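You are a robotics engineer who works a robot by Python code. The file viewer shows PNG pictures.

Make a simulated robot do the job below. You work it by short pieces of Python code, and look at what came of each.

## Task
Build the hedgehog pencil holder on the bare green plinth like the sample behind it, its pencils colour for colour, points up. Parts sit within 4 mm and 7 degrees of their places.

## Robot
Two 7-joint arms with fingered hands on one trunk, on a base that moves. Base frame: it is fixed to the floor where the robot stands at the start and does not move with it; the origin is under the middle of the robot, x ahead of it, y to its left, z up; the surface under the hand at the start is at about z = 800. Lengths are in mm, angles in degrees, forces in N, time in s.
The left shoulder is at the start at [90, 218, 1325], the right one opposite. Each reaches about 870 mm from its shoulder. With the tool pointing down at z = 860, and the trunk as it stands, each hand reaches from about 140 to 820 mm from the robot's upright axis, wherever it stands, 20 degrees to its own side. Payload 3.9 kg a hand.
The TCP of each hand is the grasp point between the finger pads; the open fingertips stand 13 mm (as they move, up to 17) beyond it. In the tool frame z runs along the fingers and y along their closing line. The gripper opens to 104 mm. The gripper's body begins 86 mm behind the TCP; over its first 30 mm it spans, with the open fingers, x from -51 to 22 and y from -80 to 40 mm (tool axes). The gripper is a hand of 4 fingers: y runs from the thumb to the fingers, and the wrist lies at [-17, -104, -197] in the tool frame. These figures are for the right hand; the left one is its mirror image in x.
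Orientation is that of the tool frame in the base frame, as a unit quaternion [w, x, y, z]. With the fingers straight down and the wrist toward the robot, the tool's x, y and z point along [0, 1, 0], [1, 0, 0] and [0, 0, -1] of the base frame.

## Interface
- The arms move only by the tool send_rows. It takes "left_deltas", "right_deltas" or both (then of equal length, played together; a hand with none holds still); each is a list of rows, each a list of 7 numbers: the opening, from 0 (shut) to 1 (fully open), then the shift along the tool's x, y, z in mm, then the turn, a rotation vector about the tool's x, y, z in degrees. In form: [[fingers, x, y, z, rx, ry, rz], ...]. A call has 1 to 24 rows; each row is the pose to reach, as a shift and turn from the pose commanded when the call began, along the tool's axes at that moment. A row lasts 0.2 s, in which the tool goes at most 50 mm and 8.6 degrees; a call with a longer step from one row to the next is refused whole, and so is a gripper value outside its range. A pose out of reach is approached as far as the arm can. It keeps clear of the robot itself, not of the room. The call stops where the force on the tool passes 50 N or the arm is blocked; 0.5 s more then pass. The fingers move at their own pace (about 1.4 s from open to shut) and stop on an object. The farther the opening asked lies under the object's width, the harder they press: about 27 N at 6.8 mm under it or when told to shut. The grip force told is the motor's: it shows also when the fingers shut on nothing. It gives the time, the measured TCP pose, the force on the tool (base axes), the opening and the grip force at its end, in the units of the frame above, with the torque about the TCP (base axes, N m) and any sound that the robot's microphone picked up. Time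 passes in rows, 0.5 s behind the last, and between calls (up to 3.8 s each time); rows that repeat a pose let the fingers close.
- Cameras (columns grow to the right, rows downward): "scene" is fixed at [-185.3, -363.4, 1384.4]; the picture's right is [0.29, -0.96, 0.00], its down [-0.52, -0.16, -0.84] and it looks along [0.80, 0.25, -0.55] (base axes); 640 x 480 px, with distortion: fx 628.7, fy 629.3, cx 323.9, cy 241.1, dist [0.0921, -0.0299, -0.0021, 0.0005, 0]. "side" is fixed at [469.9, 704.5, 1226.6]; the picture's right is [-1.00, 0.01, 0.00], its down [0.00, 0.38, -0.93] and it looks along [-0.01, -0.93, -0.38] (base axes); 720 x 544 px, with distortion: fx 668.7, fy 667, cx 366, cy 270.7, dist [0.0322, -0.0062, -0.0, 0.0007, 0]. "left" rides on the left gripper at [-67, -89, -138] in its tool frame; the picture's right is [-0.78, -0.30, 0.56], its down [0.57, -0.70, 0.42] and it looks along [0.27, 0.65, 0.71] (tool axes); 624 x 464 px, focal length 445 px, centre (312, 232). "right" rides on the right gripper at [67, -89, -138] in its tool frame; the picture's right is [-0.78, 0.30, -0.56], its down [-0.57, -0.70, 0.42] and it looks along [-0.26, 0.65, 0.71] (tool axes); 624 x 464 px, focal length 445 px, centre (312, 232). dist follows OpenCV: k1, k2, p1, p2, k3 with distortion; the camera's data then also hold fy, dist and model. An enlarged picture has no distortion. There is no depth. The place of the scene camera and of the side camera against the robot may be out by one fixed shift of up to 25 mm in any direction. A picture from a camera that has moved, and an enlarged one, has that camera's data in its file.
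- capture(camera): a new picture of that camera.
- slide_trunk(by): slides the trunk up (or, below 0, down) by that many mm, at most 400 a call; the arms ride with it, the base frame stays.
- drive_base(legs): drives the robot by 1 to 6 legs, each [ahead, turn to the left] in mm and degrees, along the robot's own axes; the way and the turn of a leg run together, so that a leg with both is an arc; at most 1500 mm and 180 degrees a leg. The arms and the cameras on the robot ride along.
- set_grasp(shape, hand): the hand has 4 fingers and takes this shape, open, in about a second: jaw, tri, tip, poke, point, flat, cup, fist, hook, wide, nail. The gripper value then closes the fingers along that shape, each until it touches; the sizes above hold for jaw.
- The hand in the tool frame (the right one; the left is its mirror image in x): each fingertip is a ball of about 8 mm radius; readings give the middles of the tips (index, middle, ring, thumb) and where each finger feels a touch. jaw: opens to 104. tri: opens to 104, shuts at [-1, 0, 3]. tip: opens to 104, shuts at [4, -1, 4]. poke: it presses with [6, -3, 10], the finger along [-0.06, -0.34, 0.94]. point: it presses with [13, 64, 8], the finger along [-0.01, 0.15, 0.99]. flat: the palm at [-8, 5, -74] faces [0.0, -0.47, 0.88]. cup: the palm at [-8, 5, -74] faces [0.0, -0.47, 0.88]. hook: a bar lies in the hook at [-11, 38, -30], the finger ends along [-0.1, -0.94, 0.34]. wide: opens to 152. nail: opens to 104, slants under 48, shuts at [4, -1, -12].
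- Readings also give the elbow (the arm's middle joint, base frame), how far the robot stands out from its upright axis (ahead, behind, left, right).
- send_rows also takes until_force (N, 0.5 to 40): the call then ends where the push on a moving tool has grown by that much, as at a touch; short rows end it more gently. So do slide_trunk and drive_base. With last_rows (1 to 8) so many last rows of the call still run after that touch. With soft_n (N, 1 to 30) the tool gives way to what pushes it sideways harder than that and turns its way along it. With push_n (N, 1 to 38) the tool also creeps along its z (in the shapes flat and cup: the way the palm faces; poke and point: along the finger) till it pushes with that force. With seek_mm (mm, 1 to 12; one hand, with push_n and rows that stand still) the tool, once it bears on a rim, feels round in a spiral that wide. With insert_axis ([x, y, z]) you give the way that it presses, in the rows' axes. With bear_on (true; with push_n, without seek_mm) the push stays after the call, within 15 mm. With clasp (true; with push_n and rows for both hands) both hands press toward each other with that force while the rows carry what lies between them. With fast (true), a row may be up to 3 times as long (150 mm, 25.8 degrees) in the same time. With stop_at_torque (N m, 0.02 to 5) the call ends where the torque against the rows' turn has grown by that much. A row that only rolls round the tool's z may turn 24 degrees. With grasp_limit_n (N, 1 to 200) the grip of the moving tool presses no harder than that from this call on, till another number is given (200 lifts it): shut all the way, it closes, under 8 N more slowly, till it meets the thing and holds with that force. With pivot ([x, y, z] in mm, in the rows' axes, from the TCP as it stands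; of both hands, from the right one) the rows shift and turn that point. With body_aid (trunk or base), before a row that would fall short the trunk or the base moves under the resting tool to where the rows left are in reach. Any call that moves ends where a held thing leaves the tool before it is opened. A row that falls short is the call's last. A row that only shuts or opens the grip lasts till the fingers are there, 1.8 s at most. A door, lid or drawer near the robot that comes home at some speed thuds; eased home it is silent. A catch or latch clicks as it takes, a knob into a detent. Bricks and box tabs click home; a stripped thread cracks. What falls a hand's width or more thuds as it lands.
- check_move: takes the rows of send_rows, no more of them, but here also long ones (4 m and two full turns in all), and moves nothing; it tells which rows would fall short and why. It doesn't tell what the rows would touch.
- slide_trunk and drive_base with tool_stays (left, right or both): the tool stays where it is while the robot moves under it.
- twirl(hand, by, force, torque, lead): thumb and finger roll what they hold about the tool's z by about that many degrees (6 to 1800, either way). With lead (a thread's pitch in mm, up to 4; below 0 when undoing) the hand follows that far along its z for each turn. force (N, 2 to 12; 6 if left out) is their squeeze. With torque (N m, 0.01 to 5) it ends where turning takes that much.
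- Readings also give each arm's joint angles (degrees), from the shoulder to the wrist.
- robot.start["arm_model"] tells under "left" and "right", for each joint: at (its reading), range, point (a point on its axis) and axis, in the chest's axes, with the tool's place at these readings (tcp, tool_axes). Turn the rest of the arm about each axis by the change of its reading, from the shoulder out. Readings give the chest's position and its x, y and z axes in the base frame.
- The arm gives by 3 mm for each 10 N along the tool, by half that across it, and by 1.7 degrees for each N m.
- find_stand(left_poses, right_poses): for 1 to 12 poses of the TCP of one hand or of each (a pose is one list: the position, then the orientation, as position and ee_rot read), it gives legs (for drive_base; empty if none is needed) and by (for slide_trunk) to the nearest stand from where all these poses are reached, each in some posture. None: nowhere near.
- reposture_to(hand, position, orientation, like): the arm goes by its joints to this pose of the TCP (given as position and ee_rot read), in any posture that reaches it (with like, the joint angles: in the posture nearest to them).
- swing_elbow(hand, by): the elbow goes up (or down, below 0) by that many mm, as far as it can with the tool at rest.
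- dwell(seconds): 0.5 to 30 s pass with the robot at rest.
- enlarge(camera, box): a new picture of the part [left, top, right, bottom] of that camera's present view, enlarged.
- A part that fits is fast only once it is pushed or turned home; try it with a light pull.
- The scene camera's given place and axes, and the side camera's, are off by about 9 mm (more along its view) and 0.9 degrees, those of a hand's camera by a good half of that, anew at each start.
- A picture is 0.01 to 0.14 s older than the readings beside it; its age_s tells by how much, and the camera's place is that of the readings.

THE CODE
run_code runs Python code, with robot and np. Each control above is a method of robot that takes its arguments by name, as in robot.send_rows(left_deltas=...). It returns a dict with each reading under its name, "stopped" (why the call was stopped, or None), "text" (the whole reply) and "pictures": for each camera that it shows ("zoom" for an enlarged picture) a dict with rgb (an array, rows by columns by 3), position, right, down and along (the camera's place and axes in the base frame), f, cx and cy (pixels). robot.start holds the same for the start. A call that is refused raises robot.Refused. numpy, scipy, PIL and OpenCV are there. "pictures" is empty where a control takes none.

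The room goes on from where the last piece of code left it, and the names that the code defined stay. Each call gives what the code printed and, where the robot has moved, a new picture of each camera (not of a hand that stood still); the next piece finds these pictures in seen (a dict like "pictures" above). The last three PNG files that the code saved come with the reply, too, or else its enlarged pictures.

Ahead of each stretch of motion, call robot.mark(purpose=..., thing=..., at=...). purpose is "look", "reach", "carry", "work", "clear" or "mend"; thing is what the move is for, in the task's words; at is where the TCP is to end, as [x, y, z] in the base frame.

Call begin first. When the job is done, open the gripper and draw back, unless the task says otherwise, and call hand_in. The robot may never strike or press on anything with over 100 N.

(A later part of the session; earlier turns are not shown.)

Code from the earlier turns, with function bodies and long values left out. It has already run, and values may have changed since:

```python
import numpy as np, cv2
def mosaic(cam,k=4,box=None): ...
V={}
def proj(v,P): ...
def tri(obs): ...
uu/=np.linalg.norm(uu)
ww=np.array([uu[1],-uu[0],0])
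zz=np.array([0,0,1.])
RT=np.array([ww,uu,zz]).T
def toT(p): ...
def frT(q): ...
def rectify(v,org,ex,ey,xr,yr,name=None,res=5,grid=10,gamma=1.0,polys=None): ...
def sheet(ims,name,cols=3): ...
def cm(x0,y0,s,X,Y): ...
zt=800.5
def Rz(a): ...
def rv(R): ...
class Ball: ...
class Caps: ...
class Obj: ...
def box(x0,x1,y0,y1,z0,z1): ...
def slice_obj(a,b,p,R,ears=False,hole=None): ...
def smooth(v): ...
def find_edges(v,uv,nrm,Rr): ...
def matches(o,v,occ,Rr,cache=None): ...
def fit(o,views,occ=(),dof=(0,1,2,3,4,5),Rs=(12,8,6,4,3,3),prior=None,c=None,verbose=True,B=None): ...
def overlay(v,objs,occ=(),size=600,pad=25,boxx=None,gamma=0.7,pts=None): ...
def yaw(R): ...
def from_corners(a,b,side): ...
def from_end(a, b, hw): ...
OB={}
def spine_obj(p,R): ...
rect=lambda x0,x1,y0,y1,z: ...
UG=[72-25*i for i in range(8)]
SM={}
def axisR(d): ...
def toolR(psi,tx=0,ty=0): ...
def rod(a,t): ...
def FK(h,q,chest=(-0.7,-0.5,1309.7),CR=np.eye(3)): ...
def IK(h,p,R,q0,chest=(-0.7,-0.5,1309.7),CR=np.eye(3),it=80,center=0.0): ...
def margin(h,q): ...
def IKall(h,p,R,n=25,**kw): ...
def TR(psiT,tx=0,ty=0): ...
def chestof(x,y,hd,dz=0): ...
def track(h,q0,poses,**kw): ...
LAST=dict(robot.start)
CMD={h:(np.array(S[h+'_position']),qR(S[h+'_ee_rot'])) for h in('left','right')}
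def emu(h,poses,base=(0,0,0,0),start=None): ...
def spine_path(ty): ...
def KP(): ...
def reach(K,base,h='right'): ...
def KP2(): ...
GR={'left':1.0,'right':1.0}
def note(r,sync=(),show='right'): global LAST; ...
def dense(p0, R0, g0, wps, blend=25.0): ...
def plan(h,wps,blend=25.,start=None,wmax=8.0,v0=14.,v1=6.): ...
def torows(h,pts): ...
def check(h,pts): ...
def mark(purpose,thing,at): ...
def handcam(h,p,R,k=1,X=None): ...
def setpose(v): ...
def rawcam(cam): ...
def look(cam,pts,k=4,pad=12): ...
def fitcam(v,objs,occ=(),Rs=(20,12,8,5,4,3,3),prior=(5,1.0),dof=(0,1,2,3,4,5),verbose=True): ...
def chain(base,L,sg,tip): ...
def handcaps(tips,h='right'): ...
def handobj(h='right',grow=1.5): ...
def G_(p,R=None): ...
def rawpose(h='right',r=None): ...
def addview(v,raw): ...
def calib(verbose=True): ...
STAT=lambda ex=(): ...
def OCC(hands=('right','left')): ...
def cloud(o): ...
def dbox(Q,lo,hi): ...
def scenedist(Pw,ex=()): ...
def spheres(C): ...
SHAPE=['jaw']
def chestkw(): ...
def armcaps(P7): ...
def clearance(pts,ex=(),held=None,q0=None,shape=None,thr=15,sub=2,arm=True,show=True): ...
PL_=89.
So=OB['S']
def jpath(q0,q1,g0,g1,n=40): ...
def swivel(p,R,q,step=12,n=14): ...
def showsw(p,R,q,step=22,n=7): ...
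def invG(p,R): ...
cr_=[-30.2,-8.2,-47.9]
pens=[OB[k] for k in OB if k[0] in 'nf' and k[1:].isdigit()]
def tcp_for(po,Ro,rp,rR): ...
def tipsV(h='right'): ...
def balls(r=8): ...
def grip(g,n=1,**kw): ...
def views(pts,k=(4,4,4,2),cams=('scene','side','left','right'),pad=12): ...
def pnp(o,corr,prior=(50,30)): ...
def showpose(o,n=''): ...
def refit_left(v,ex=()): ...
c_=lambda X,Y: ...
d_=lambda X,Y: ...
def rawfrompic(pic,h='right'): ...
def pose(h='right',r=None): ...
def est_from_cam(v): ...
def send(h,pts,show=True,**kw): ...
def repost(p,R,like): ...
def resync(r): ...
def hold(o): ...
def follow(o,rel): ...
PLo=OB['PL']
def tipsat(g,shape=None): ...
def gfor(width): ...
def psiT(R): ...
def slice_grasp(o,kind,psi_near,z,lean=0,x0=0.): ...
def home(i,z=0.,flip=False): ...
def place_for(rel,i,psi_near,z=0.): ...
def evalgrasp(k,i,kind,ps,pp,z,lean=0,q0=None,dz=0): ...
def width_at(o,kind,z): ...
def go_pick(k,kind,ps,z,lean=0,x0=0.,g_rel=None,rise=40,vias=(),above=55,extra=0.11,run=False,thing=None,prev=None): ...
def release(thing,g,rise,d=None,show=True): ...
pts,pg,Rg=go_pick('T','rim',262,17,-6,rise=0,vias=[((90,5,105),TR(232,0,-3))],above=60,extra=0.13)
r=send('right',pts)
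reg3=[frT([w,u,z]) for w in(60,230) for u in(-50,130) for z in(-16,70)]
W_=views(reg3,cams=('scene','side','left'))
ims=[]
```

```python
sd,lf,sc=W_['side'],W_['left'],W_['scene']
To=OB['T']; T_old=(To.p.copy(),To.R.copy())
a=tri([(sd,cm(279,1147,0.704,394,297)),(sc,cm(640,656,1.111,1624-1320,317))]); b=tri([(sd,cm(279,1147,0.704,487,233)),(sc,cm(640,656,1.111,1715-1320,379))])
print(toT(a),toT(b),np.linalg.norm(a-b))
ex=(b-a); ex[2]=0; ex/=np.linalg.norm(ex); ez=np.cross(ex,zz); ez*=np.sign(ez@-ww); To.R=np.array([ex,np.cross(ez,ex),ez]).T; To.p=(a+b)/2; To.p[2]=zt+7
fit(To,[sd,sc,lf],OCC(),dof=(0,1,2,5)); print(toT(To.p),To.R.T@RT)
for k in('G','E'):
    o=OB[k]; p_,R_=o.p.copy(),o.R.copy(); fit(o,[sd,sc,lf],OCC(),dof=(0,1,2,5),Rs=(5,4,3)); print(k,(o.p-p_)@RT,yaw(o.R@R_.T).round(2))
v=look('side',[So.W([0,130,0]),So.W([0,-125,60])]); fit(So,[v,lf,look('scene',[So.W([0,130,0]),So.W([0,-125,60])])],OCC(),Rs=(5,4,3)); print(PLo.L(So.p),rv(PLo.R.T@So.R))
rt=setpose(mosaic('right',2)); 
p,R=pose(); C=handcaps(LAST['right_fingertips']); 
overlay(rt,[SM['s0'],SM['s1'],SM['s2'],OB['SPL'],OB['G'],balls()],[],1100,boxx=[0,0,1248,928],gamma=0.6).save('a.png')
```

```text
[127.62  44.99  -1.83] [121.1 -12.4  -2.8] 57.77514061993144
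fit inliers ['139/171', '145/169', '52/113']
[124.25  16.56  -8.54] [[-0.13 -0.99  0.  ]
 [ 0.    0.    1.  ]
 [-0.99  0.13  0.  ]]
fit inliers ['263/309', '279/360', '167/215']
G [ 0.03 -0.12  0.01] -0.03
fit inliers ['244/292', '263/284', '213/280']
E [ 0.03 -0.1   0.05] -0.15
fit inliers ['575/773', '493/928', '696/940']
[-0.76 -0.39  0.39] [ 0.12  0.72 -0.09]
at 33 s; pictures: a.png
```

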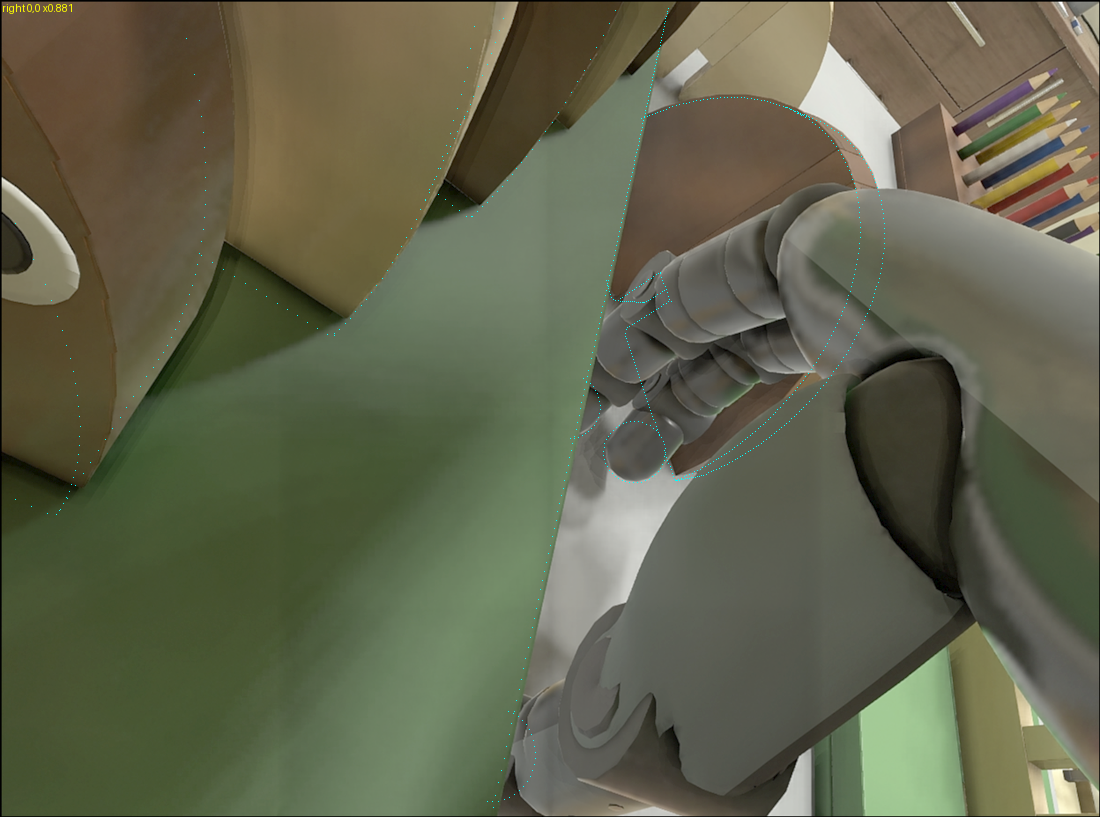

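```python
_hc=handcaps
def handcaps(tips,h='right'):
    C=[c for c in _hc(tips,h) if c[3] not in('wrist','cam','brk')]; m=np.array([1 if h=='right' else -1,1,1.])
    ax=np.array([0,0.602,0.7985]); e1=np.array([1.,0,0]); e2=np.cross(ax,e1); c0=np.array([-17,-104,-197.])
    for d in(62,72):
        for a in np.arange(0,6.28,0.785):
            f=lambda a:(c0+ax*d+29*(e1*np.cos(a)+e2*np.sin(a)))*m
            C.append((f(a),f(a+0.785),8,'flange'))
    C.append(((c0+ax*35)*m,c0*m,41,'wrist'))
    C.append((np.array([68,-92,-142.])*m,np.array([72,-102,-153.])*m,17,'cam')); C.append((np.array([67,-95,-145.])*m,np.array([15,-64,-143.])*m,8,'brk'))
    return C
p,R=pose(); Pn,rr,nm=spheres([c for c in handcaps(LAST['right_fingertips']) if c[3] in('flange','wrist','cam','brk')])
ho=Obj([Ball(a,b) for a,b in zip(Pn[::3],rr[::3])],p,R)
vv=look('side',ho.W(Pn),3,40); vl=look('left',ho.W(Pn),3,40)
sheet([overlay(v,[ho],[],700,gamma=0.5) for v in(vv,vl)],'a.png',2)
def flat_grasp(psn,phi,zl=21,hz=2.5):
    base=yaw(RT.T@To.R); ps=base+180*np.round((psn-base)/180); R0=TR(ps); sg=1 if (R0[:,0]@To.R[:,2])<0 else -1
    R=TR(ps,0,sg*phi); return To.W([0,0,zl])+zz*hz-R@[4,0,3.5],R
kw=chestkw()
for psn,phi in [(82,45),(82,52),(262,22)]:
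    pg,Rg=flat_grasp(psn,phi); rel=(Rg.T@(To.p-pg),Rg.T@To.R); print('PICK',psn,phi); clearance([(pg,Rg,0.62)],ex=('T',),shape='tip',arm=False,thr=25)
    for q,P7 in IKall('right',pg,Rg,**kw)[:4]: print('     ',q.round(0),round(margin('right',q)),toT(P7[3]).round(0))
    for f in(False,True):
        ph,Rh=tcp_for(*home(7,0,f),*rel)
        if Rh[:,2]@uu>0:
            print(' PLACE',round(psiT(Rh))); clearance([(ph,Rh,0.6)],ex=('T',),shape='tip',arm=False,thr=25)
            for q,P7 in IKall('right',ph,Rh,**kw)[:4]: print('     ',q.round(0),round(margin('right',q)),toT(P7[3]).round(0))
```

```text
PICK 82 45
clear: [(-2.2, 'table', 'i2', 0), (14.4, 'PL', 'i0', 0), (16.0, 'S', 'palm', 0), (20.2, 'G', 't2', 0), (23.0, 'E', 'i2', 0)] 
      [-38.  14.  -2. 125. -22. -41. -14.] 19 [-222. -359.  158.]
      [  1.  97. -67. 126. -29. -60.  79.] 18 [  63. -280.  404.]
      [  89.  -23.  144.  132.    8.  -67. -159.] 0 [-269.  111.  337.]
 PLACE 360
clear: [(-2.9, 'D1', 'palm', 0), (6.4, 'n0', 'flange', 0), (10.3, 'f0', 'flange', 0), (12.0, 'PL', 't2', 0), (17.9, 'S', 'm1', 0), (19.7, 'n1', 'wrist', 0)] 
      [ -19.  107.  -82.  130.  -63.  -74. -138.] 14 [  48. -301.  454.]
      [148. 112. 121. 141. 128.  75.  23.] 3 [  45. -290.  466.]
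PICK 82 52
clear: [(-2.8, 'table', 'i2', 0), (2.6, 'S', 'palm', 0), (9.3, 'PL', 'i0', 0), (20.6, 'G', 't2', 0), (22.7, 'E', 'i2', 0)] 
      [-39.  14.  -4. 122. -37. -37.  -5.] 22 [-225. -363.  161.]
      [ -1.  92. -66. 125. -32. -68.  72.] 19 [  62. -283.  376.]
 PLACE 360
clear: [(8.6, 'D1', 'palm', 0), (12.5, 'PL', 't2', 0), (18.8, 'S', 'm1', 0), (23.5, 'n0', 'flange', 0)] 
      [ -18.  111.  -82.  135.  -57.  -71. -145.] 9 [  47. -293.  472.]
      [150. 108. 124. 144. 139.  72.  17.] 0 [  47. -278.  482.]
PICK 262 22
clear: [(1.7, 'table', 't2', 0), (4.9, 'PL', 'r0', 0), (12.3, 'S', 'palm', 0), (17.9, 'G', 'i2', 0), (22.1, 'E', 't2', 0)] 
      [  66.   76. -102.   92.  -96.   90.   24.] 25 [  78. -113.  402.]
      [  63.   79. -101.  114.   82.  -92. -136.] 23 [  81. -127.  401.]
      [  17.  -20.   34.   92.  -66. -107.  137.] 3 [-257.  -59.  134.]
      [ 14. -21.  39. 112. 110. 109. -64.] 2 [-260.  -71.  129.]
 PLACE 180
clear: [(0.9, 'D1', 'palm', 0), (8.1, 'PL', 'i2', 0), (13.2, 'table', 'cam', 0), (19.8, 'S', 'm1', 0)] 
      [-17. 109. -77. 111.  29.  73. -80.] 33 [  50. -295.  459.]
      [148. 114. 119. 102.  25.  73. -79.] 22 [  43. -297.  458.]
      [-51.  28.  26.  94. -60.  92. -15.] 15 [-181. -431.  232.]
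      [ -15.  108.  -62.  100. -152.  -74.  120.] 12 [  53. -288.  455.]
at 33 s; pictures: a.png
```

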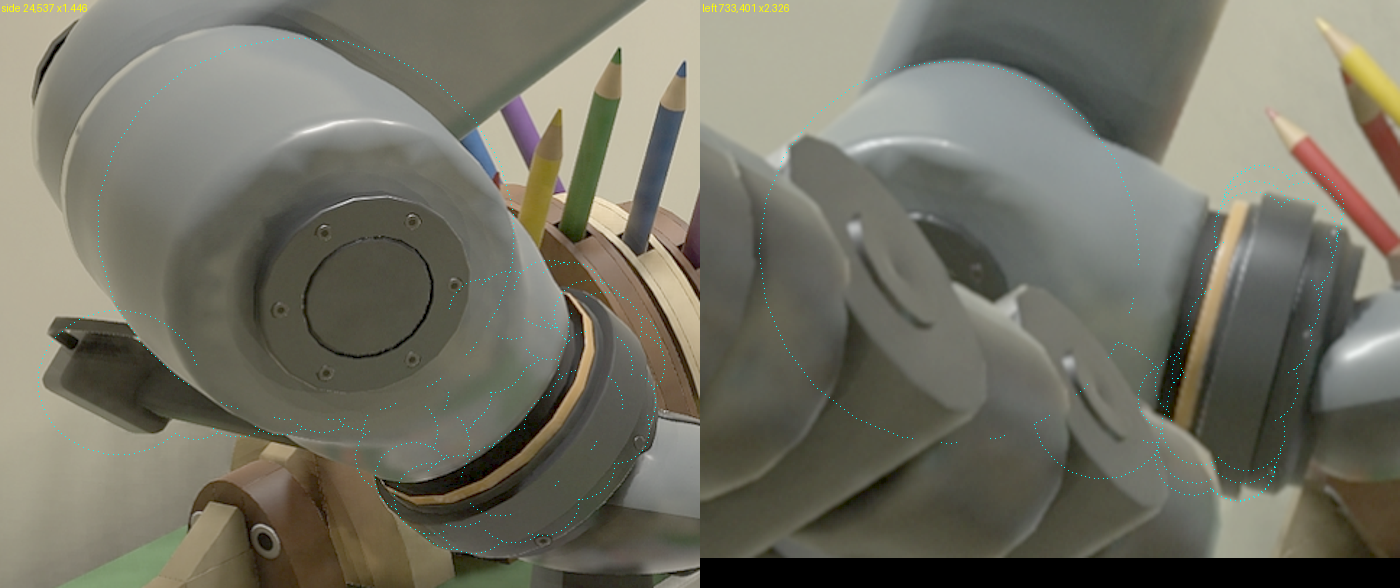

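```python
def gfor(width): return np.interp(width+14,[6.5,31.4,84,119.5],[0,0.22,0.636,1.0])
def tipsat(g,shape=None):
    sh=shape or SHAPE[0]; G=[0,0.22,0.636,1.0]
    A=np.array([[[6.8,3,4],[-11,5,3.5],[-29.5,-5,-60],[0,-4,2]],[[8.2,15.4,2.7],[-11,17.2,2.8],[-30,-7,-55],[0.8,-15.1,2.2]],[[10.9,41.5,4.2],[-10.8,42.4,4.2],[-30.2,-6.9,-53.7],[-0.5,-42,2.9]],[[11.8,58.9,2.7],[-11.4,59.6,4.4],cr_,[0.3,-60.2,0.8]]])
    t=np.array([[np.interp(g,G,A[:,i,j]) for j in range(3)] for i in range(4)])
    if sh=='tip': t[1]=[-11,-7,-55]
    return t
def hover(k,pg,Rg,go,above,pre=(),d=None):
    d=zz if d is None else d
    wps=list(pre)+[(pg+d*above,Rg,go)]
    pts=plan('right',wps,v0=10); print(len(pts),'rows;',check('right',pts+[(pg,Rg,go)])); clearance(pts+[(pg,Rg,go)],thr=22); return pts
o=OB['D1']; pg,Rg=slice_grasp(o,'face',165,55); go=0.36
p,R=pose()
pts=hover('D1',pg,Rg,go,32,pre=[(p+zz*70,R,GR['right'],25),(frT([120,-60,135]),TR(235),0.5),(frT([30,-190,115]),TR(172),go)])
```

```text
17 rows; every row is in reach
clear: [(8.9, 'D1', 't2', 17), (18.1, 'G', 'm1', 0)] margin 7 q [  27.  131. -107.  118.  -21.   51.   13.] elbT [  -3. -310.  551.]
at 33 s; pictures: scene, side
```

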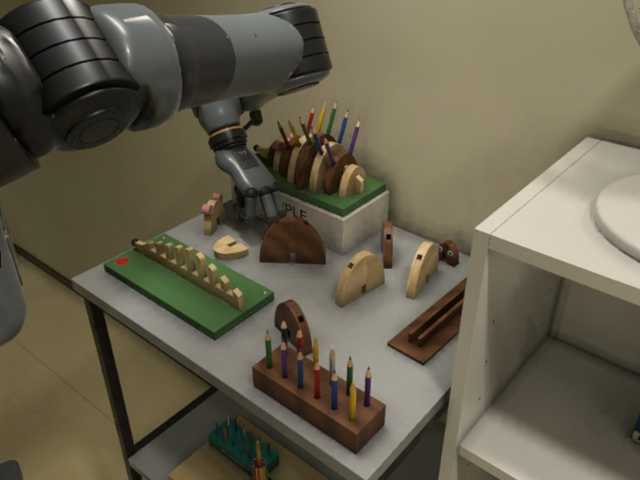

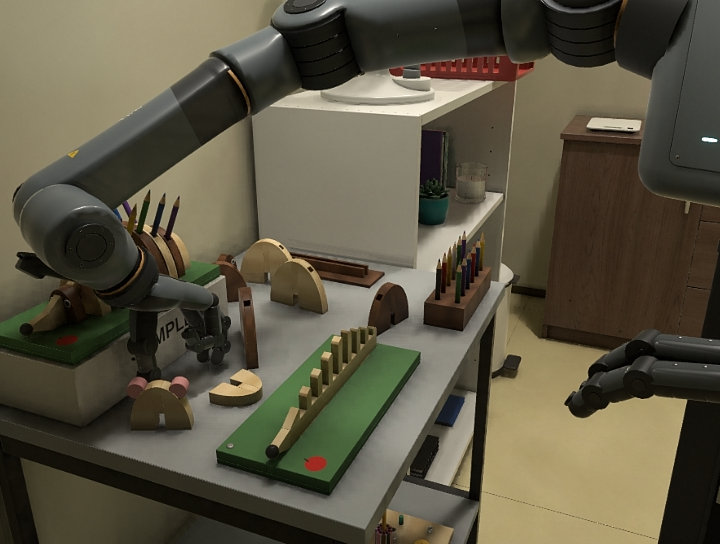

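```python
pts=hover('D1',pg,Rg,go,34,pre=[(p+zz*90,R,GR['right'],25),(frT([115,-60,140]),TR(232),0.5,38),(frT([22,-200,118]),TR(165),go,38)])
mark('reach','dark slice for the purple pencils',pg)
r=send('right',pts); print(r['right_fingertips'])
```

```text
20 rows; every row is in reach
clear: [(8.9, 'D1', 't2', 20), (18.1, 'G', 'm1', 0)] margin 5 q [  28.  131. -108.  118.  -21.   51.   14.] elbT [  -3. -312.  551.]
t 37.5 stop: None | T [  12.8 -211.4   76.6] read-cmd [0.9 0.9 0.2] [ 0.1 -0.3  0.2] F [-0.1 -0.2 -0.4] open 37.6 grip 0.2 q [  29.  137. -106.  121.  -24.   55.   16.] elb [ -27. -319.  571.]
[[8.9, 25.8, 4.0], [-11.0, 25.9, 4.0], [-30.2, -6.9, -53.7], [0.2, -27.2, 3.4]]
at 37 s; pictures: scene, right, side
```

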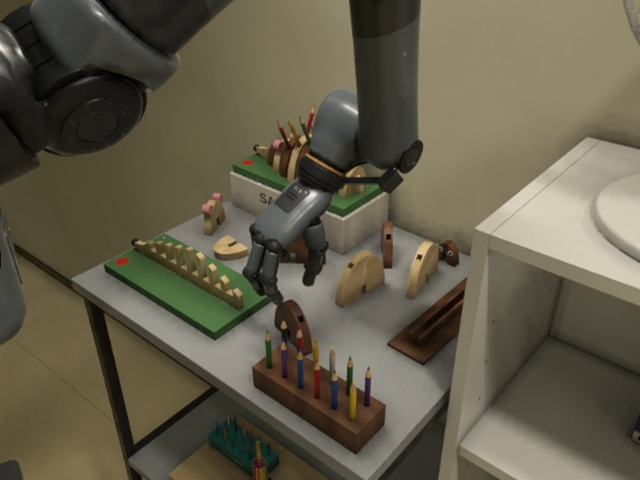

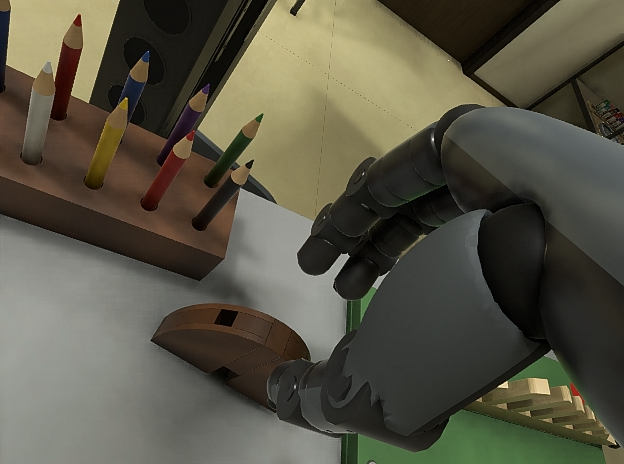

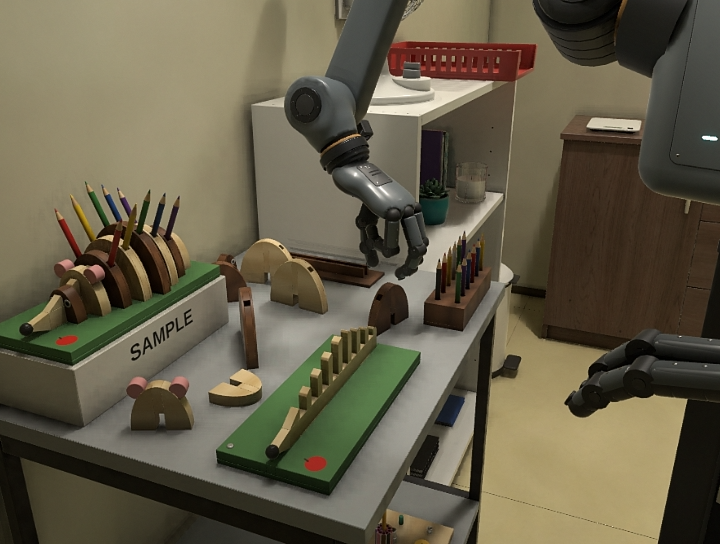

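```python
def fixhand(objs,k=2,box=None,add=True,prior=(1.0,0.15),Rs=(10,8,6,4,3,3)):
    v=setpose(mosaic('right',k,box)); p0=pose()[0]
    fitcam(v,objs,OCC(),Rs=Rs,prior=prior)
    if add: addview(v,rawpose())
    est_from_cam(v); CMD['right']=pose(); print('   tcp fix',((pose()[0]-p0)@RT).round(2)); return v
for o_ in pens: fit(o_,['scene','side'],OCC(()),dof=(0,1,2,3,4),c=(0,0,PL_),Rs=(4,3,3),verbose=False,prior=(1,2))
print(np.array([np.r_[toT(o_.W([0,0,PL_])),rv(RT.T@o_.R)[:2]] for o_ in pens]).round(1))
D1=OB['D1']
v=fixhand([D1,PLo,So]+pens,k=3); V['r4']=v; calib(); est_from_cam(v); CMD['right']=pose()
fit(D1,[v,V['scene'],V['side'],V['l1']],OCC(()),dof=(0,1,2,5),Rs=(4,3,3)); showpose(D1)
th=np.radians(24); ims=[]
for sx in(1,):
    c=D1.W([sx*22.3,0,50.8]); n=np.array([sx*0.68,0,0.73]); t=np.array([0.73*sx,0,-0.68])
    ims.append(rectify(v,c,D1.R@t,D1.R[:,1],(-12,12),(-10,10),res=25,grid=2,gamma=0.5))
o_=OB['f2']; e=v['p']-o_.p; e[2]=0; e/=np.linalg.norm(e)
ims.append(rectify(v,o_.W([0,0,0]),o_.R[:,2],np.cross(e,o_.R[:,2]),(55,95),(-10,10),res=25,grid=2,gamma=0.7))
sheet(ims,'a.png',2)
```

```text
[[ -72.3 -249.9   79.7    0.1    0.1]
 [ -72.2 -276.    79.8   -0.2    0.1]
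 [ -72.2 -302.    79.7   -0.3    0. ]
 [ -72.2 -328.    79.7   -0.4    0. ]
 [ -72.2 -354.2   79.7   -0.     0.2]
 [ -72.2 -380.2   79.7    0.1   -1. ]
 [ -44.1 -250.1   79.7   -0.     0.3]
 [ -44.1 -276.    79.6    0.1   -0.6]
 [ -44.1 -301.8   79.1    0.2   -0.5]
 [ -44.2 -328.1   79.7   -0.2   -0.1]
 [ -44.3 -354.3   79.5    0.7   -1.4]
 [ -44.1 -380.3   79.4    0.3   -0.8]]
cam right inl 923/1554 dp [0.68 1.63 0.79] dR [-0.1   0.01  0.1 ]
   tcp fix [0.5  1.29 0.65]
G [-0.32  0.42  0.09 -0.6  -0.1   0.05] +- [0.39 0.4  0.41 0.42 0.51 0.73]
Xr [-2.57  3.72  1.33  1.27  3.33  0.54] +- [0.48 0.5  0.59 0.55 0.54 0.83]
Xl [ 3.16  8.34  2.35 -2.51 -2.18 -4.54]
[[ 0.84  0.33 -0.36  0.16  0.01  0.24]
 [-0.38  0.19 -0.09 -0.33  0.12 -0.18]
 [-0.9   1.11 -0.08 -0.6  -2.26  0.75]
 [ 1.02 -0.17 -0.01  0.3   0.47  0.32]
 [ 0.01 -0.72 -1.39 -0.54  0.94  0.51]
 [ 0.25  1.68  0.88 -2.24 -1.22 -0.19]
 [-0.84  0.62 -0.32 -0.1  -0.3  -1.09]
 [ 0.24  0.21  0.48 -0.38  1.31 -0.12]]
tips [[3.0, 2.0], [-0.0, -1.0], [-1.0, -5.0], [-4.0, -1.0], [-4.0, -5.0], [-2.0, 4.0], [-2.0, -1.0], [4.0, 3.0], [-0.0, 2.0]]
fit inliers ['166/238', '156/172', '196/202', '160/195']
 T [  12.77 -210.72  -15.42] rot [  -0.     -0.   -105.36]
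at 37 s; pictures: a.png
```

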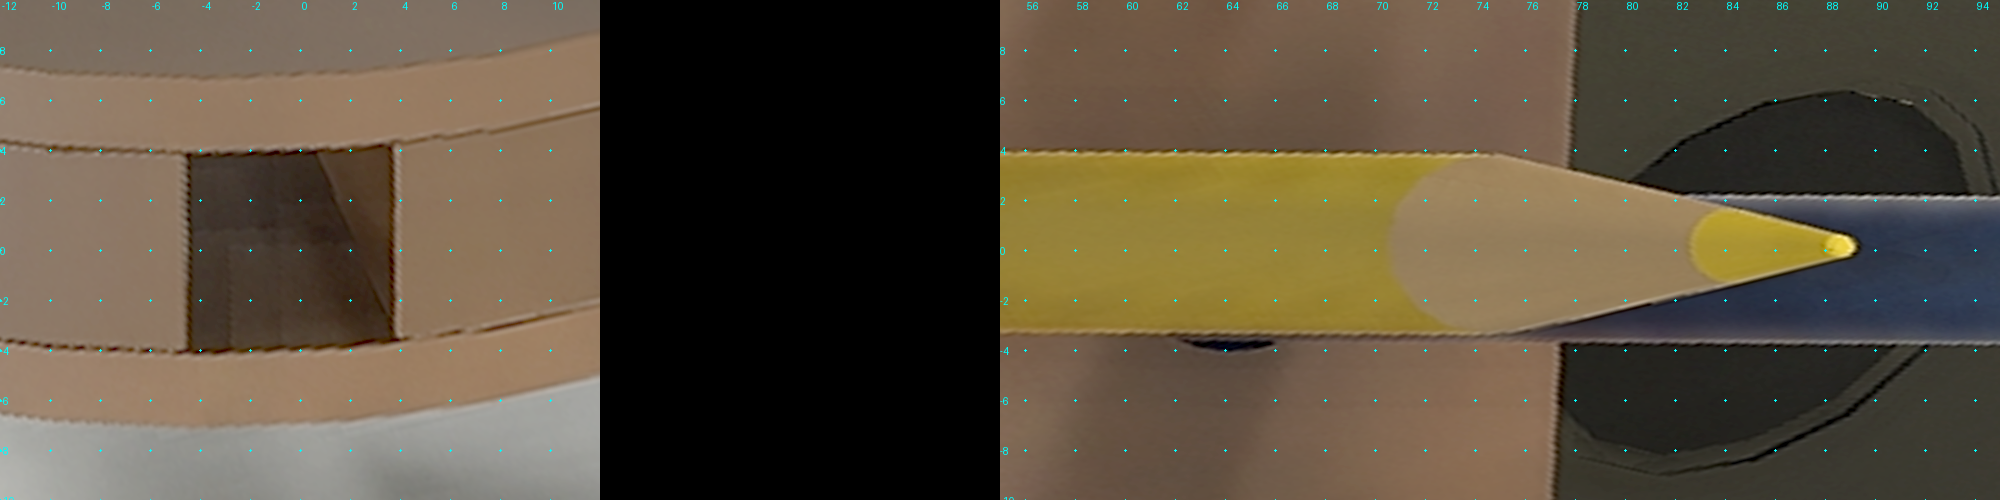

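```python
def down_and_grip(pg,Rg,go,force=12,v=12,close=True):
    pts=plan('right',[(pg,Rg,go,v)],v0=8,v1=4); pts=[(p,R,go) for p,R,g in pts]
    r=send('right',pts,until_force=4)
    if r['stopped'] or not close: return r
    return grip(0.0,1,grasp_limit_n=force)
pg,Rg=slice_grasp(D1,'face',165,55)
r=down_and_grip(pg,Rg,0.36)
```

```text
t 39.2 stop: None | T [  12.6 -211.7   42.5] read-cmd [ 1.2 -0.  -1.4] [ 0.1 -0.2  0.1] F [-0.  -0.8  0.4] open 37.6 grip 0.1 q [  29.  131. -108.  118.  -22.   51.   14.] elb [   1. -315.  549.]
t 40.9 stop: None | T [  12.6 -211.7   42.5] read-cmd [ 1.4 -0.1 -1. ] [ 0.  -0.3  0.1] F [-0.1  0.   0.1] open 9.9 grip 11.7 q [  29.  131. -108.  118.  -22.   51.   14.] elb [  -2. -312.  546.]
    right_touch : [[7.0, 6.5, 3.9], [-10.7, 7.5, 3.0], None, [-0.1, -7.5, 2.9]]
   tips [[7.7, 11.5, 4.2], [-11.2, 12.8, 3.6], [-30.3, -6.9, -55.0], [0.8, -14.4, 2.9]]
at 41 s; pictures: scene, right, side
```

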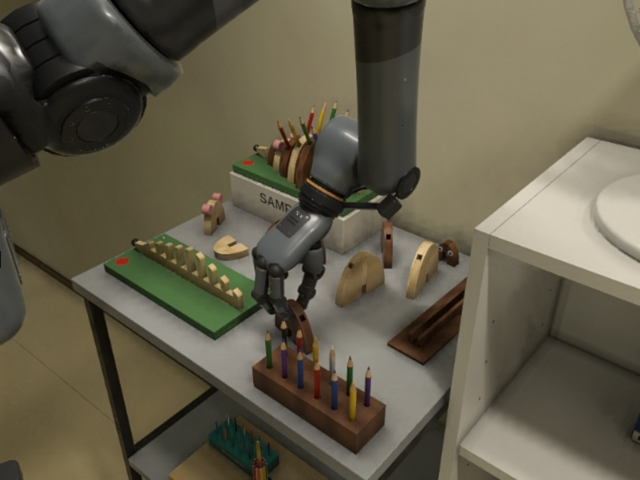

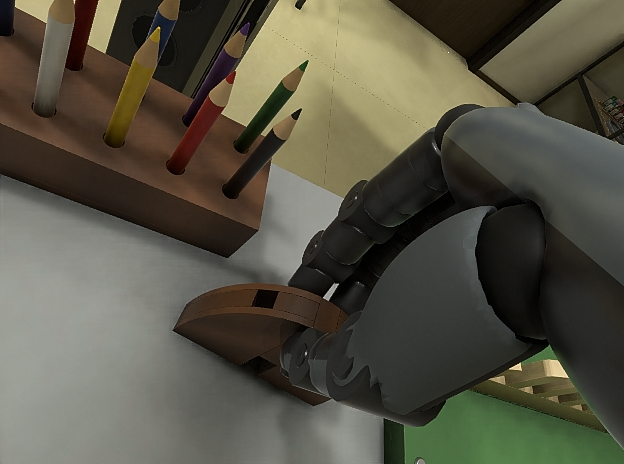

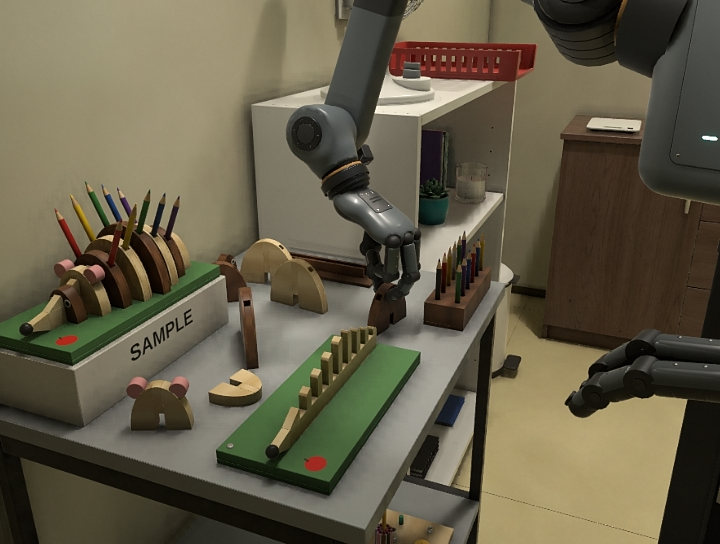

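```python
TOOTH=[32,41.2,48,55,62,61.7,51.5,42,31]
def inhand(o,k=2,Rs=(10,8,6,4,3,3),prior=(1.5,3)):
    v=setpose(mosaic('right',k,[60,170,460,464])); c=o.L(pose()[0]); fit(o,[v],OCC(),c=c,Rs=Rs,prior=prior); return v
def carry_plan(k,i,psi,pre,zh=None,g=0.,wmax=7):
    o=OB[k]; rel=hold(o); zh=zh or max(TOOTH[i],TOOTH[i+1])+6; ph,Rh,f=place_for(rel,i,psi,zh)
    wps=[(w[0],w[1],g)+tuple(w[2:]) for w in pre(ph,Rh)]+[(ph,Rh,g,20)]
    pts=plan('right',wps,v0=6,wmax=wmax); print(len(pts),'rows; flip',f,check('right',pts)); clearance([(p,R,gfor(14) if k not in'TFE' else gfor(2*o.a)) for p,R,g in pts[3:]],held=(k,)+rel,thr=25)
    return pts,rel,f
inhand(D1); showpose(D1)
p,R=pose()
pts,rel,flip=carry_plan('D1',6,270,lambda ph,Rh:[(p+zz*30,R,18),(frT([8,-165,108]),TR(200),35),(ph+zz*14,Rh,35)])
```

```text
fit inliers ['156/182']
 T [  14.3  -210.98  -15.06] rot [   0.45   -0.62 -102.76]
22 rows; flip False every row is in reach
clear: [(10.0, 'S', 'HELD', 18)] margin 11 q [ 35. 110. -61. 125. -81.  95.   7.] elbT [  56. -261.  484.]
at 41 s; pictures: scene, side, 684_zoom.png, 685_zoom.png, 686_zoom.png
```

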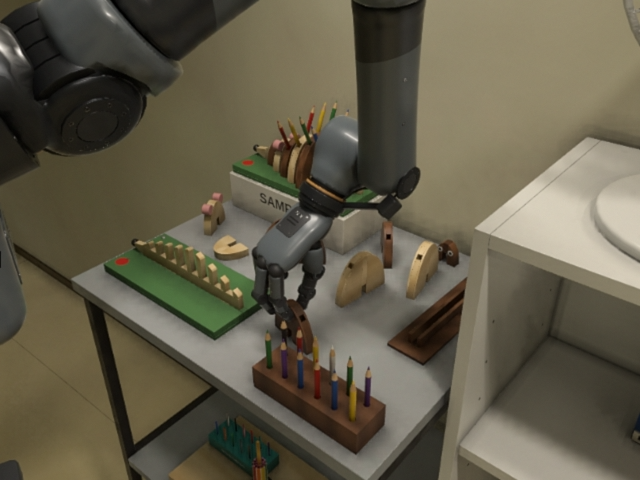

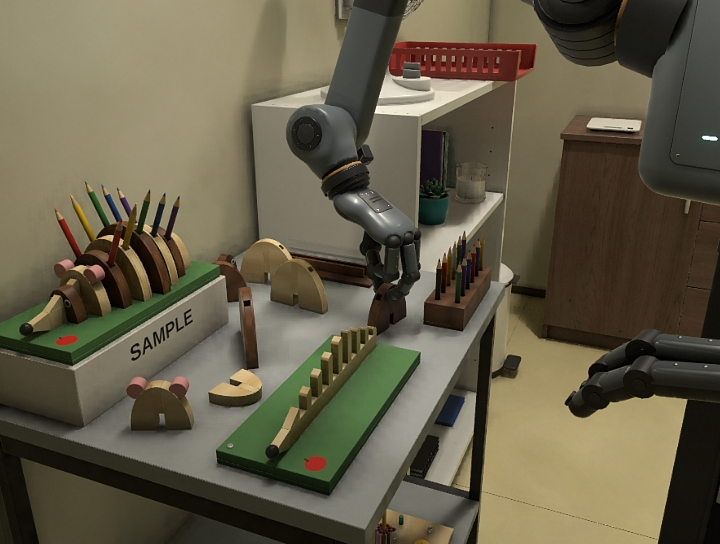

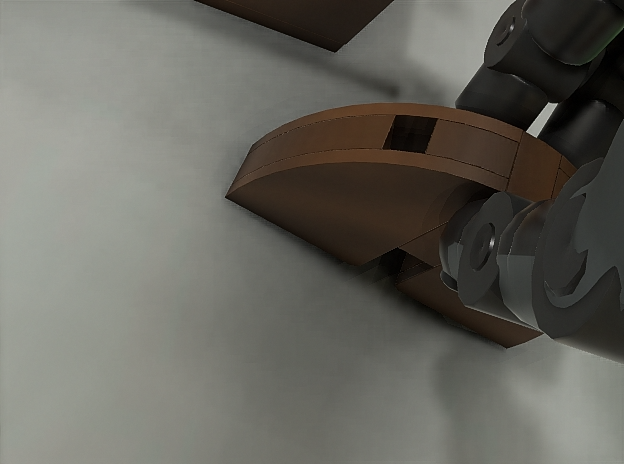

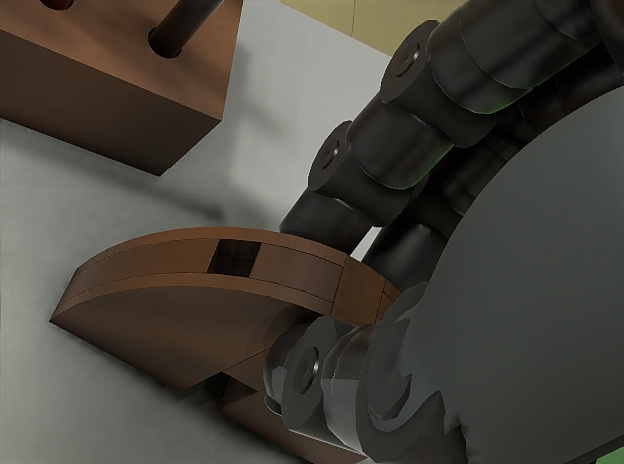

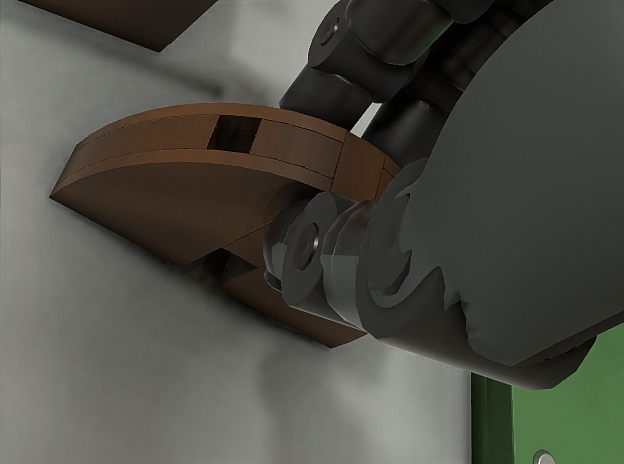

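```python
PLACED=[]
def settled(): return [So,PLo]+[OB[k] for k in PLACED]
def measure(k,i,Rs=(12,8,6,4,3,3),show=True,cams=('scene','side','left'),hand=True):
    o=OB[k]; c=o.L(pose()[0]); reg=[o.W([x,0,z]) for x in(-o.a,o.a) for z in(0,o.b)]+[So.W([w,UG[i]+u,0]) for w in(-60,60) for u in(-35,35)]
    W=views(reg,cams=cams); occ=OCC()
    if 'left' in W: fitcam(W['left'],STAT((k,)),occ,Rs=(4,3,3),prior=(0.3,0.05),verbose=False)
    fit(o,W.values(),occ,c=c,Rs=Rs,prior=(3,4)); a=So.L(o.p),rv(So.R.T@o.R@(Rz(180) if (o.R[:,0]@ww)<0 else np.eye(3)))
    print('fixed cams: pos',(a[0]-[0,UG[i],0]).round(2),'rot',a[1].round(2))
    if hand:
        v=setpose(mosaic('right',2)); p0=pose()[0]; fitcam(v,settled()+[o],occ,Rs=(10,8,6,4,3,3),prior=(1,0.15)); est_from_cam(v); CMD['right']=pose(); W['right']=v
        fit(o,W.values(),OCC(),c=c,Rs=(3,3),prior=(1,1)); a=So.L(o.p),rv(So.R.T@o.R@(Rz(180) if (o.R[:,0]@ww)<0 else np.eye(3)))
        print('all cams: pos',(a[0]-[0,UG[i],0]).round(2),'rot',a[1].round(2),'tcp fix',((pose()[0]-p0)@RT).round(1))
    ims=[]
    for v in W.values():
        uv=proj(v,reg); ims.append(overlay(v,[o,So],occ,480,boxx=np.r_[uv.min(0)-20,uv.max(0)+20].clip(0,[v['rgb'].shape[1],v['rgb'].shape[0]]*2),gamma=0.6))
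    sheet(ims,'a.png',4); return W
mark('carry','dark slice for the purple pencils',place_for(rel,6,270,3)[0])
r=send('right',pts); follow(D1,rel)
W_=measure('D1',6)
```

```text
t 45.8 stop: None | T [  1.7 -79.  114.7] read-cmd [ 0.2 -0.  -1.5] [ 0.1 -0.1  0.2] F [-0.3  1.  -0.2] open 7.9 grip 12.2 q [ 34. 110. -60. 126. -81.  95.   7.] elb [  58. -261.  483.]
    right_touch : [[7.8, 6.1, 4.3], [-10.4, 7.7, 2.5], None, [0.1, -8.2, 3.3]]
fit inliers ['174/188', '196/209', '126/195']
fixed cams: pos [-1.61  1.1  57.22] rot [ 1.21  1.31 -0.47]
cam right inl 470/674 dp [-0.86 -0.68  0.79] dR [ 0.43 -0.13 -0.04]
fit inliers ['173/186', '196/209', '126/194', '166/181']
all cams: pos [-1.61  1.16 57.2 ] rot [ 1.36  1.31 -0.49] tcp fix [-0.6  0.4  0. ]
at 46 s; pictures: scene, right, side, a.png
```

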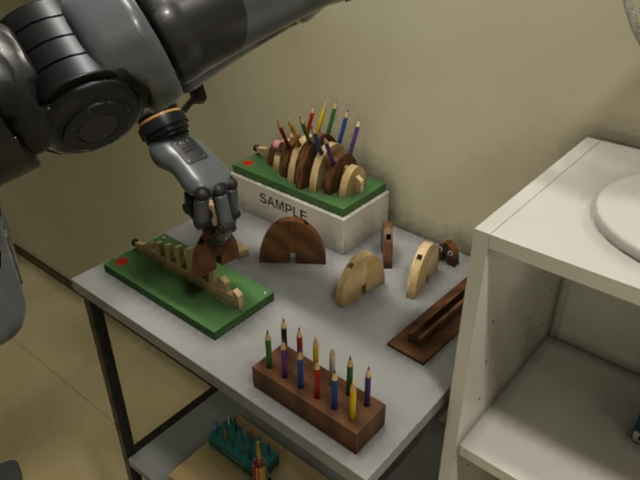

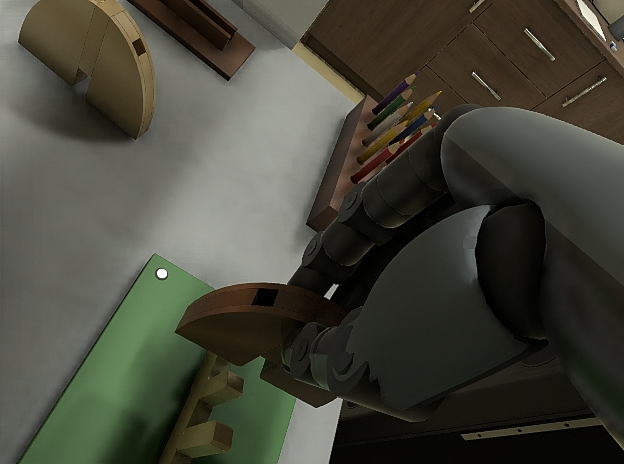

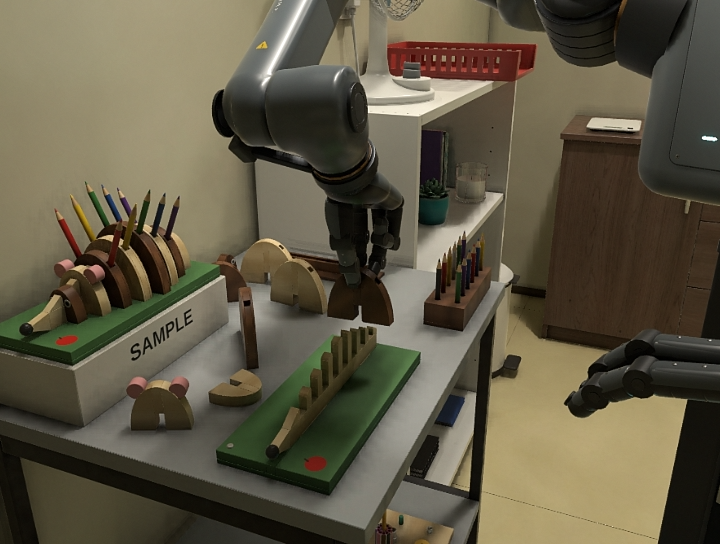

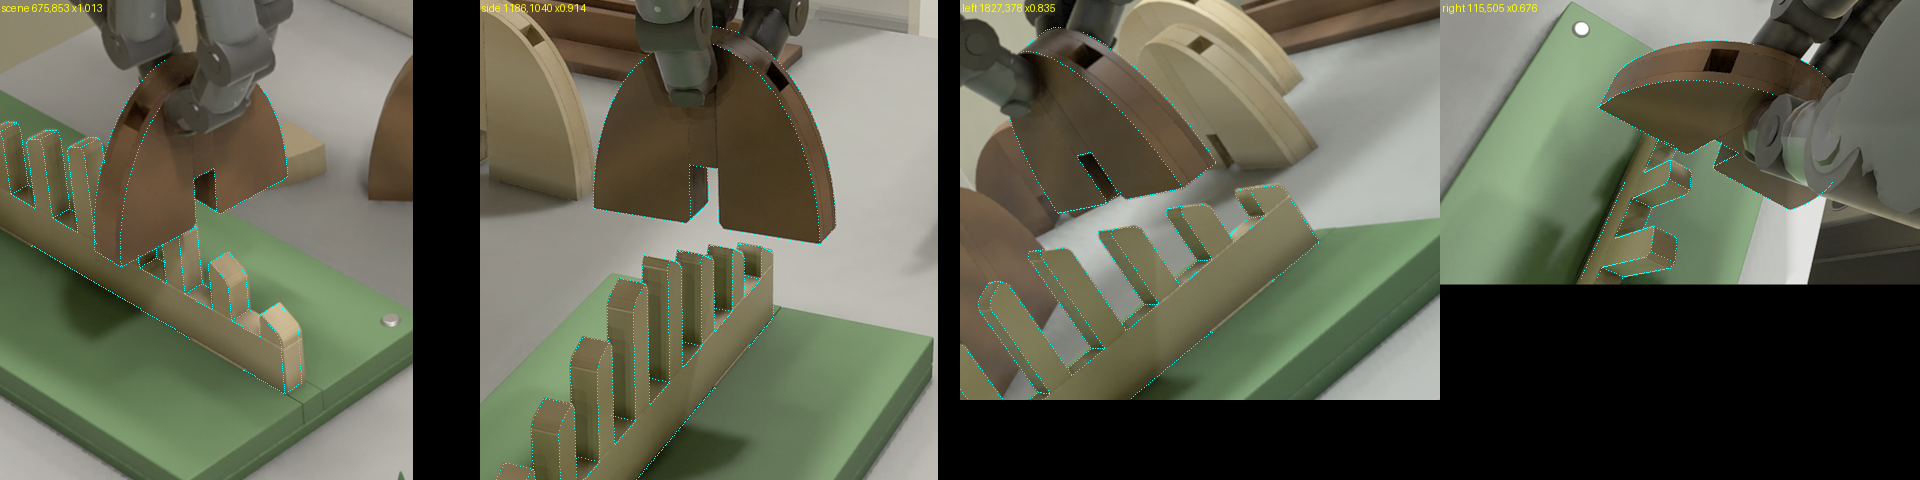

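```python
def insert(k,i,zend,uf=3.,step=5.):
    o=OB[k]; rel=hold(o); flip=(o.R[:,0]@ww)<0; z0=So.L(o.p)[2]
    zs=[z0-1.0,z0-3.5]; 
    while zs[-1]-step>zend+4: zs.append(zs[-1]-step)
    zs+=list(np.linspace(zs[-1],zend,4)[1:])
    def tgt(z):
        p,R=home(i,z,flip); R=PLo.R@(Rz(yaw(PLo.R.T@So.R))@(Rz(180) if flip else np.eye(3))); p=So.W([0,UG[i],22])+zz*(z-22.3)
        return tcp_for(p,R,*rel)
    pts=[tgt(z)+(0.,) for z in zs]
    r=send('right',pts,until_force=uf); follow(o,rel); print('   slice z',So.L(o.p).round(1)); return r
r=insert('D1',6,4)
W_=measure('D1',6,Rs=(6,4,3,3),hand=False)
```

```text
t 49.1 stop: stopped in row 14 (right hand): the force on the tool changed by as much as was asked; the commanded pose now lies on the row's line, as far along as the tool got | T [  1.3 -79.7  63.9] read-cmd [ 1.4 -1.6  2.1] [-0.5  0.1 -0.1] F [ 1.  -0.7  0.5] open 7.9 grip 12.1 q [ 31. 101. -62. 122. -89.  95.  12.] elb [  73. -241.  441.]
    right_touch : [[8.2, 5.4, 3.4], [-10.6, 6.9, 2.2], None, [0.4, -7.5, 3.4]]
    stopped in row 14 (right hand) : the force on the tool changed by as much as was asked; the commanded pose now lies on the row's line, as far along as the tool got
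   slice z [  1.2 -79.9   6.3]
fit inliers ['136/157', '158/169', '138/152']
fixed cams: pos [0.39 0.11 7.29] rot [ 0.93 -0.37 -0.01]
at 49 s; pictures: scene, right, side, a.png
```

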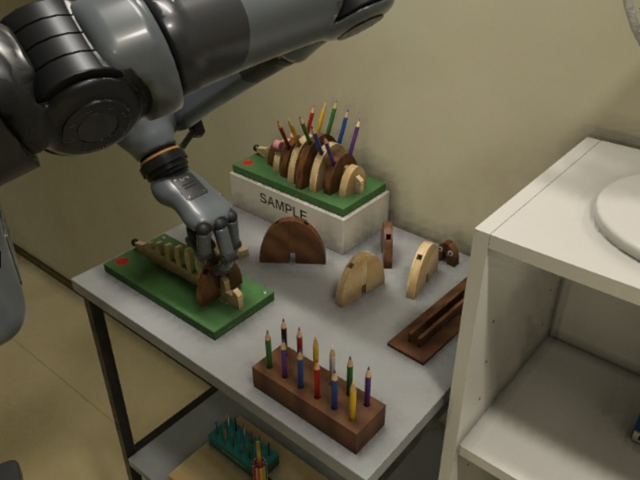

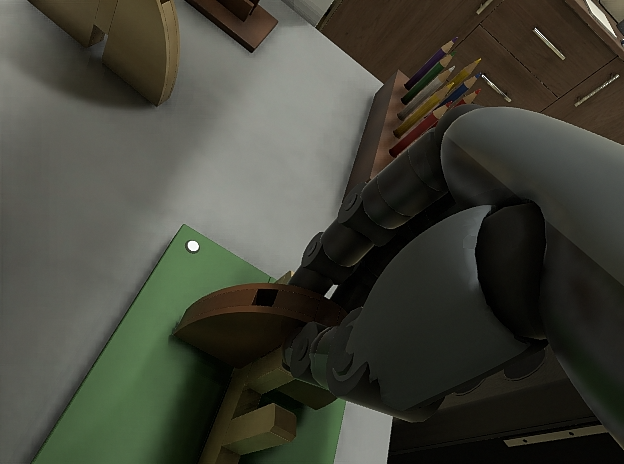

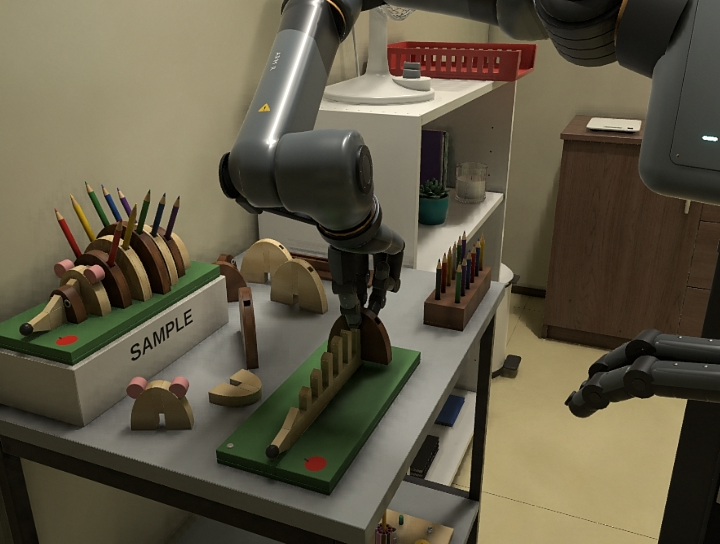

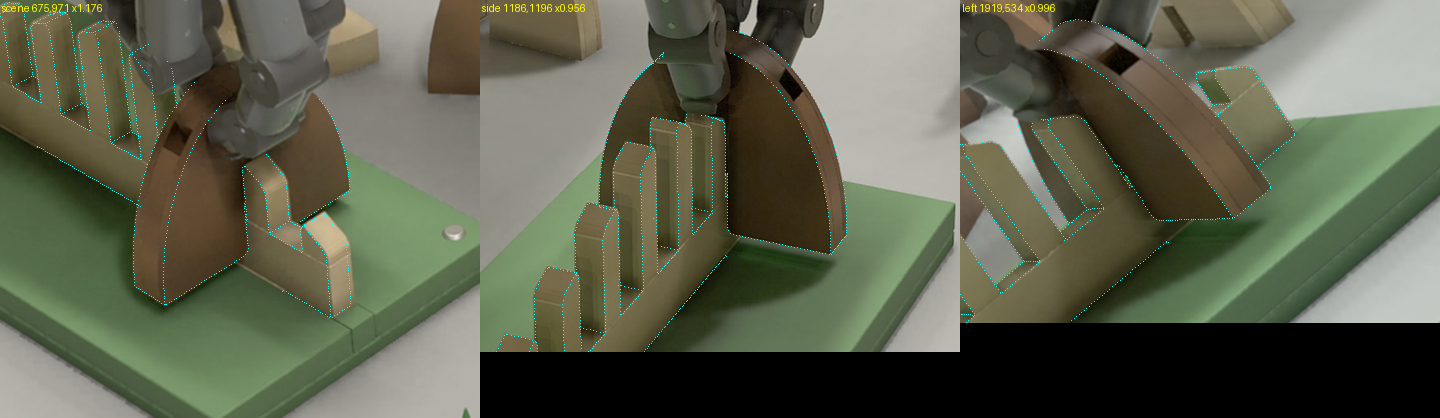

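```python
def release(thing,g,rise,d=None,up=0.,show=True):
    p,R=pose(); d=zz if d is None else d; g0=GR['right']; pre=[(p+d*up,R,g0)] if up else []; p=p+d*up; GR['right']=g
    pts=pre+[(p,R,g)]+plan('right',[(p+d*rise,R,g,24)],v0=8,v1=16,start=(p,R)); GR['right']=g0
    mark('clear',thing,pts[-1][0]); return send('right',pts,show=show)
def verify(k,i,Rs=(10,8,6,4,3,3)):
    o=OB[k]; flip=(o.R[:,0]@ww)<0; o.p,o.R=home(i,0,flip)
    W=measure(k,i,Rs=Rs,hand=False)
    if k not in PLACED: PLACED.append(k)
    return W
r=release('dark slice',0.26,26,up=1.2)
W_=verify('D1',6)
```

```text
t 51.0 stop: None | T [  1.4 -79.7  91. ] read-cmd [ 0.4 -0.3 -0.7] [ 0. -0. -0.] F [-0.6  1.   0.6] open 27.0 grip 0.1 q [ 32. 105. -60. 124. -86.  96.  11.] elb [  66. -248.  458.]
fit inliers ['154/180', '169/183', '146/174']
fixed cams: pos [0.64 0.43 0.27] rot [ 0.88 -0.48  0.97]
at 51 s; pictures: scene, right, side, a.png
```

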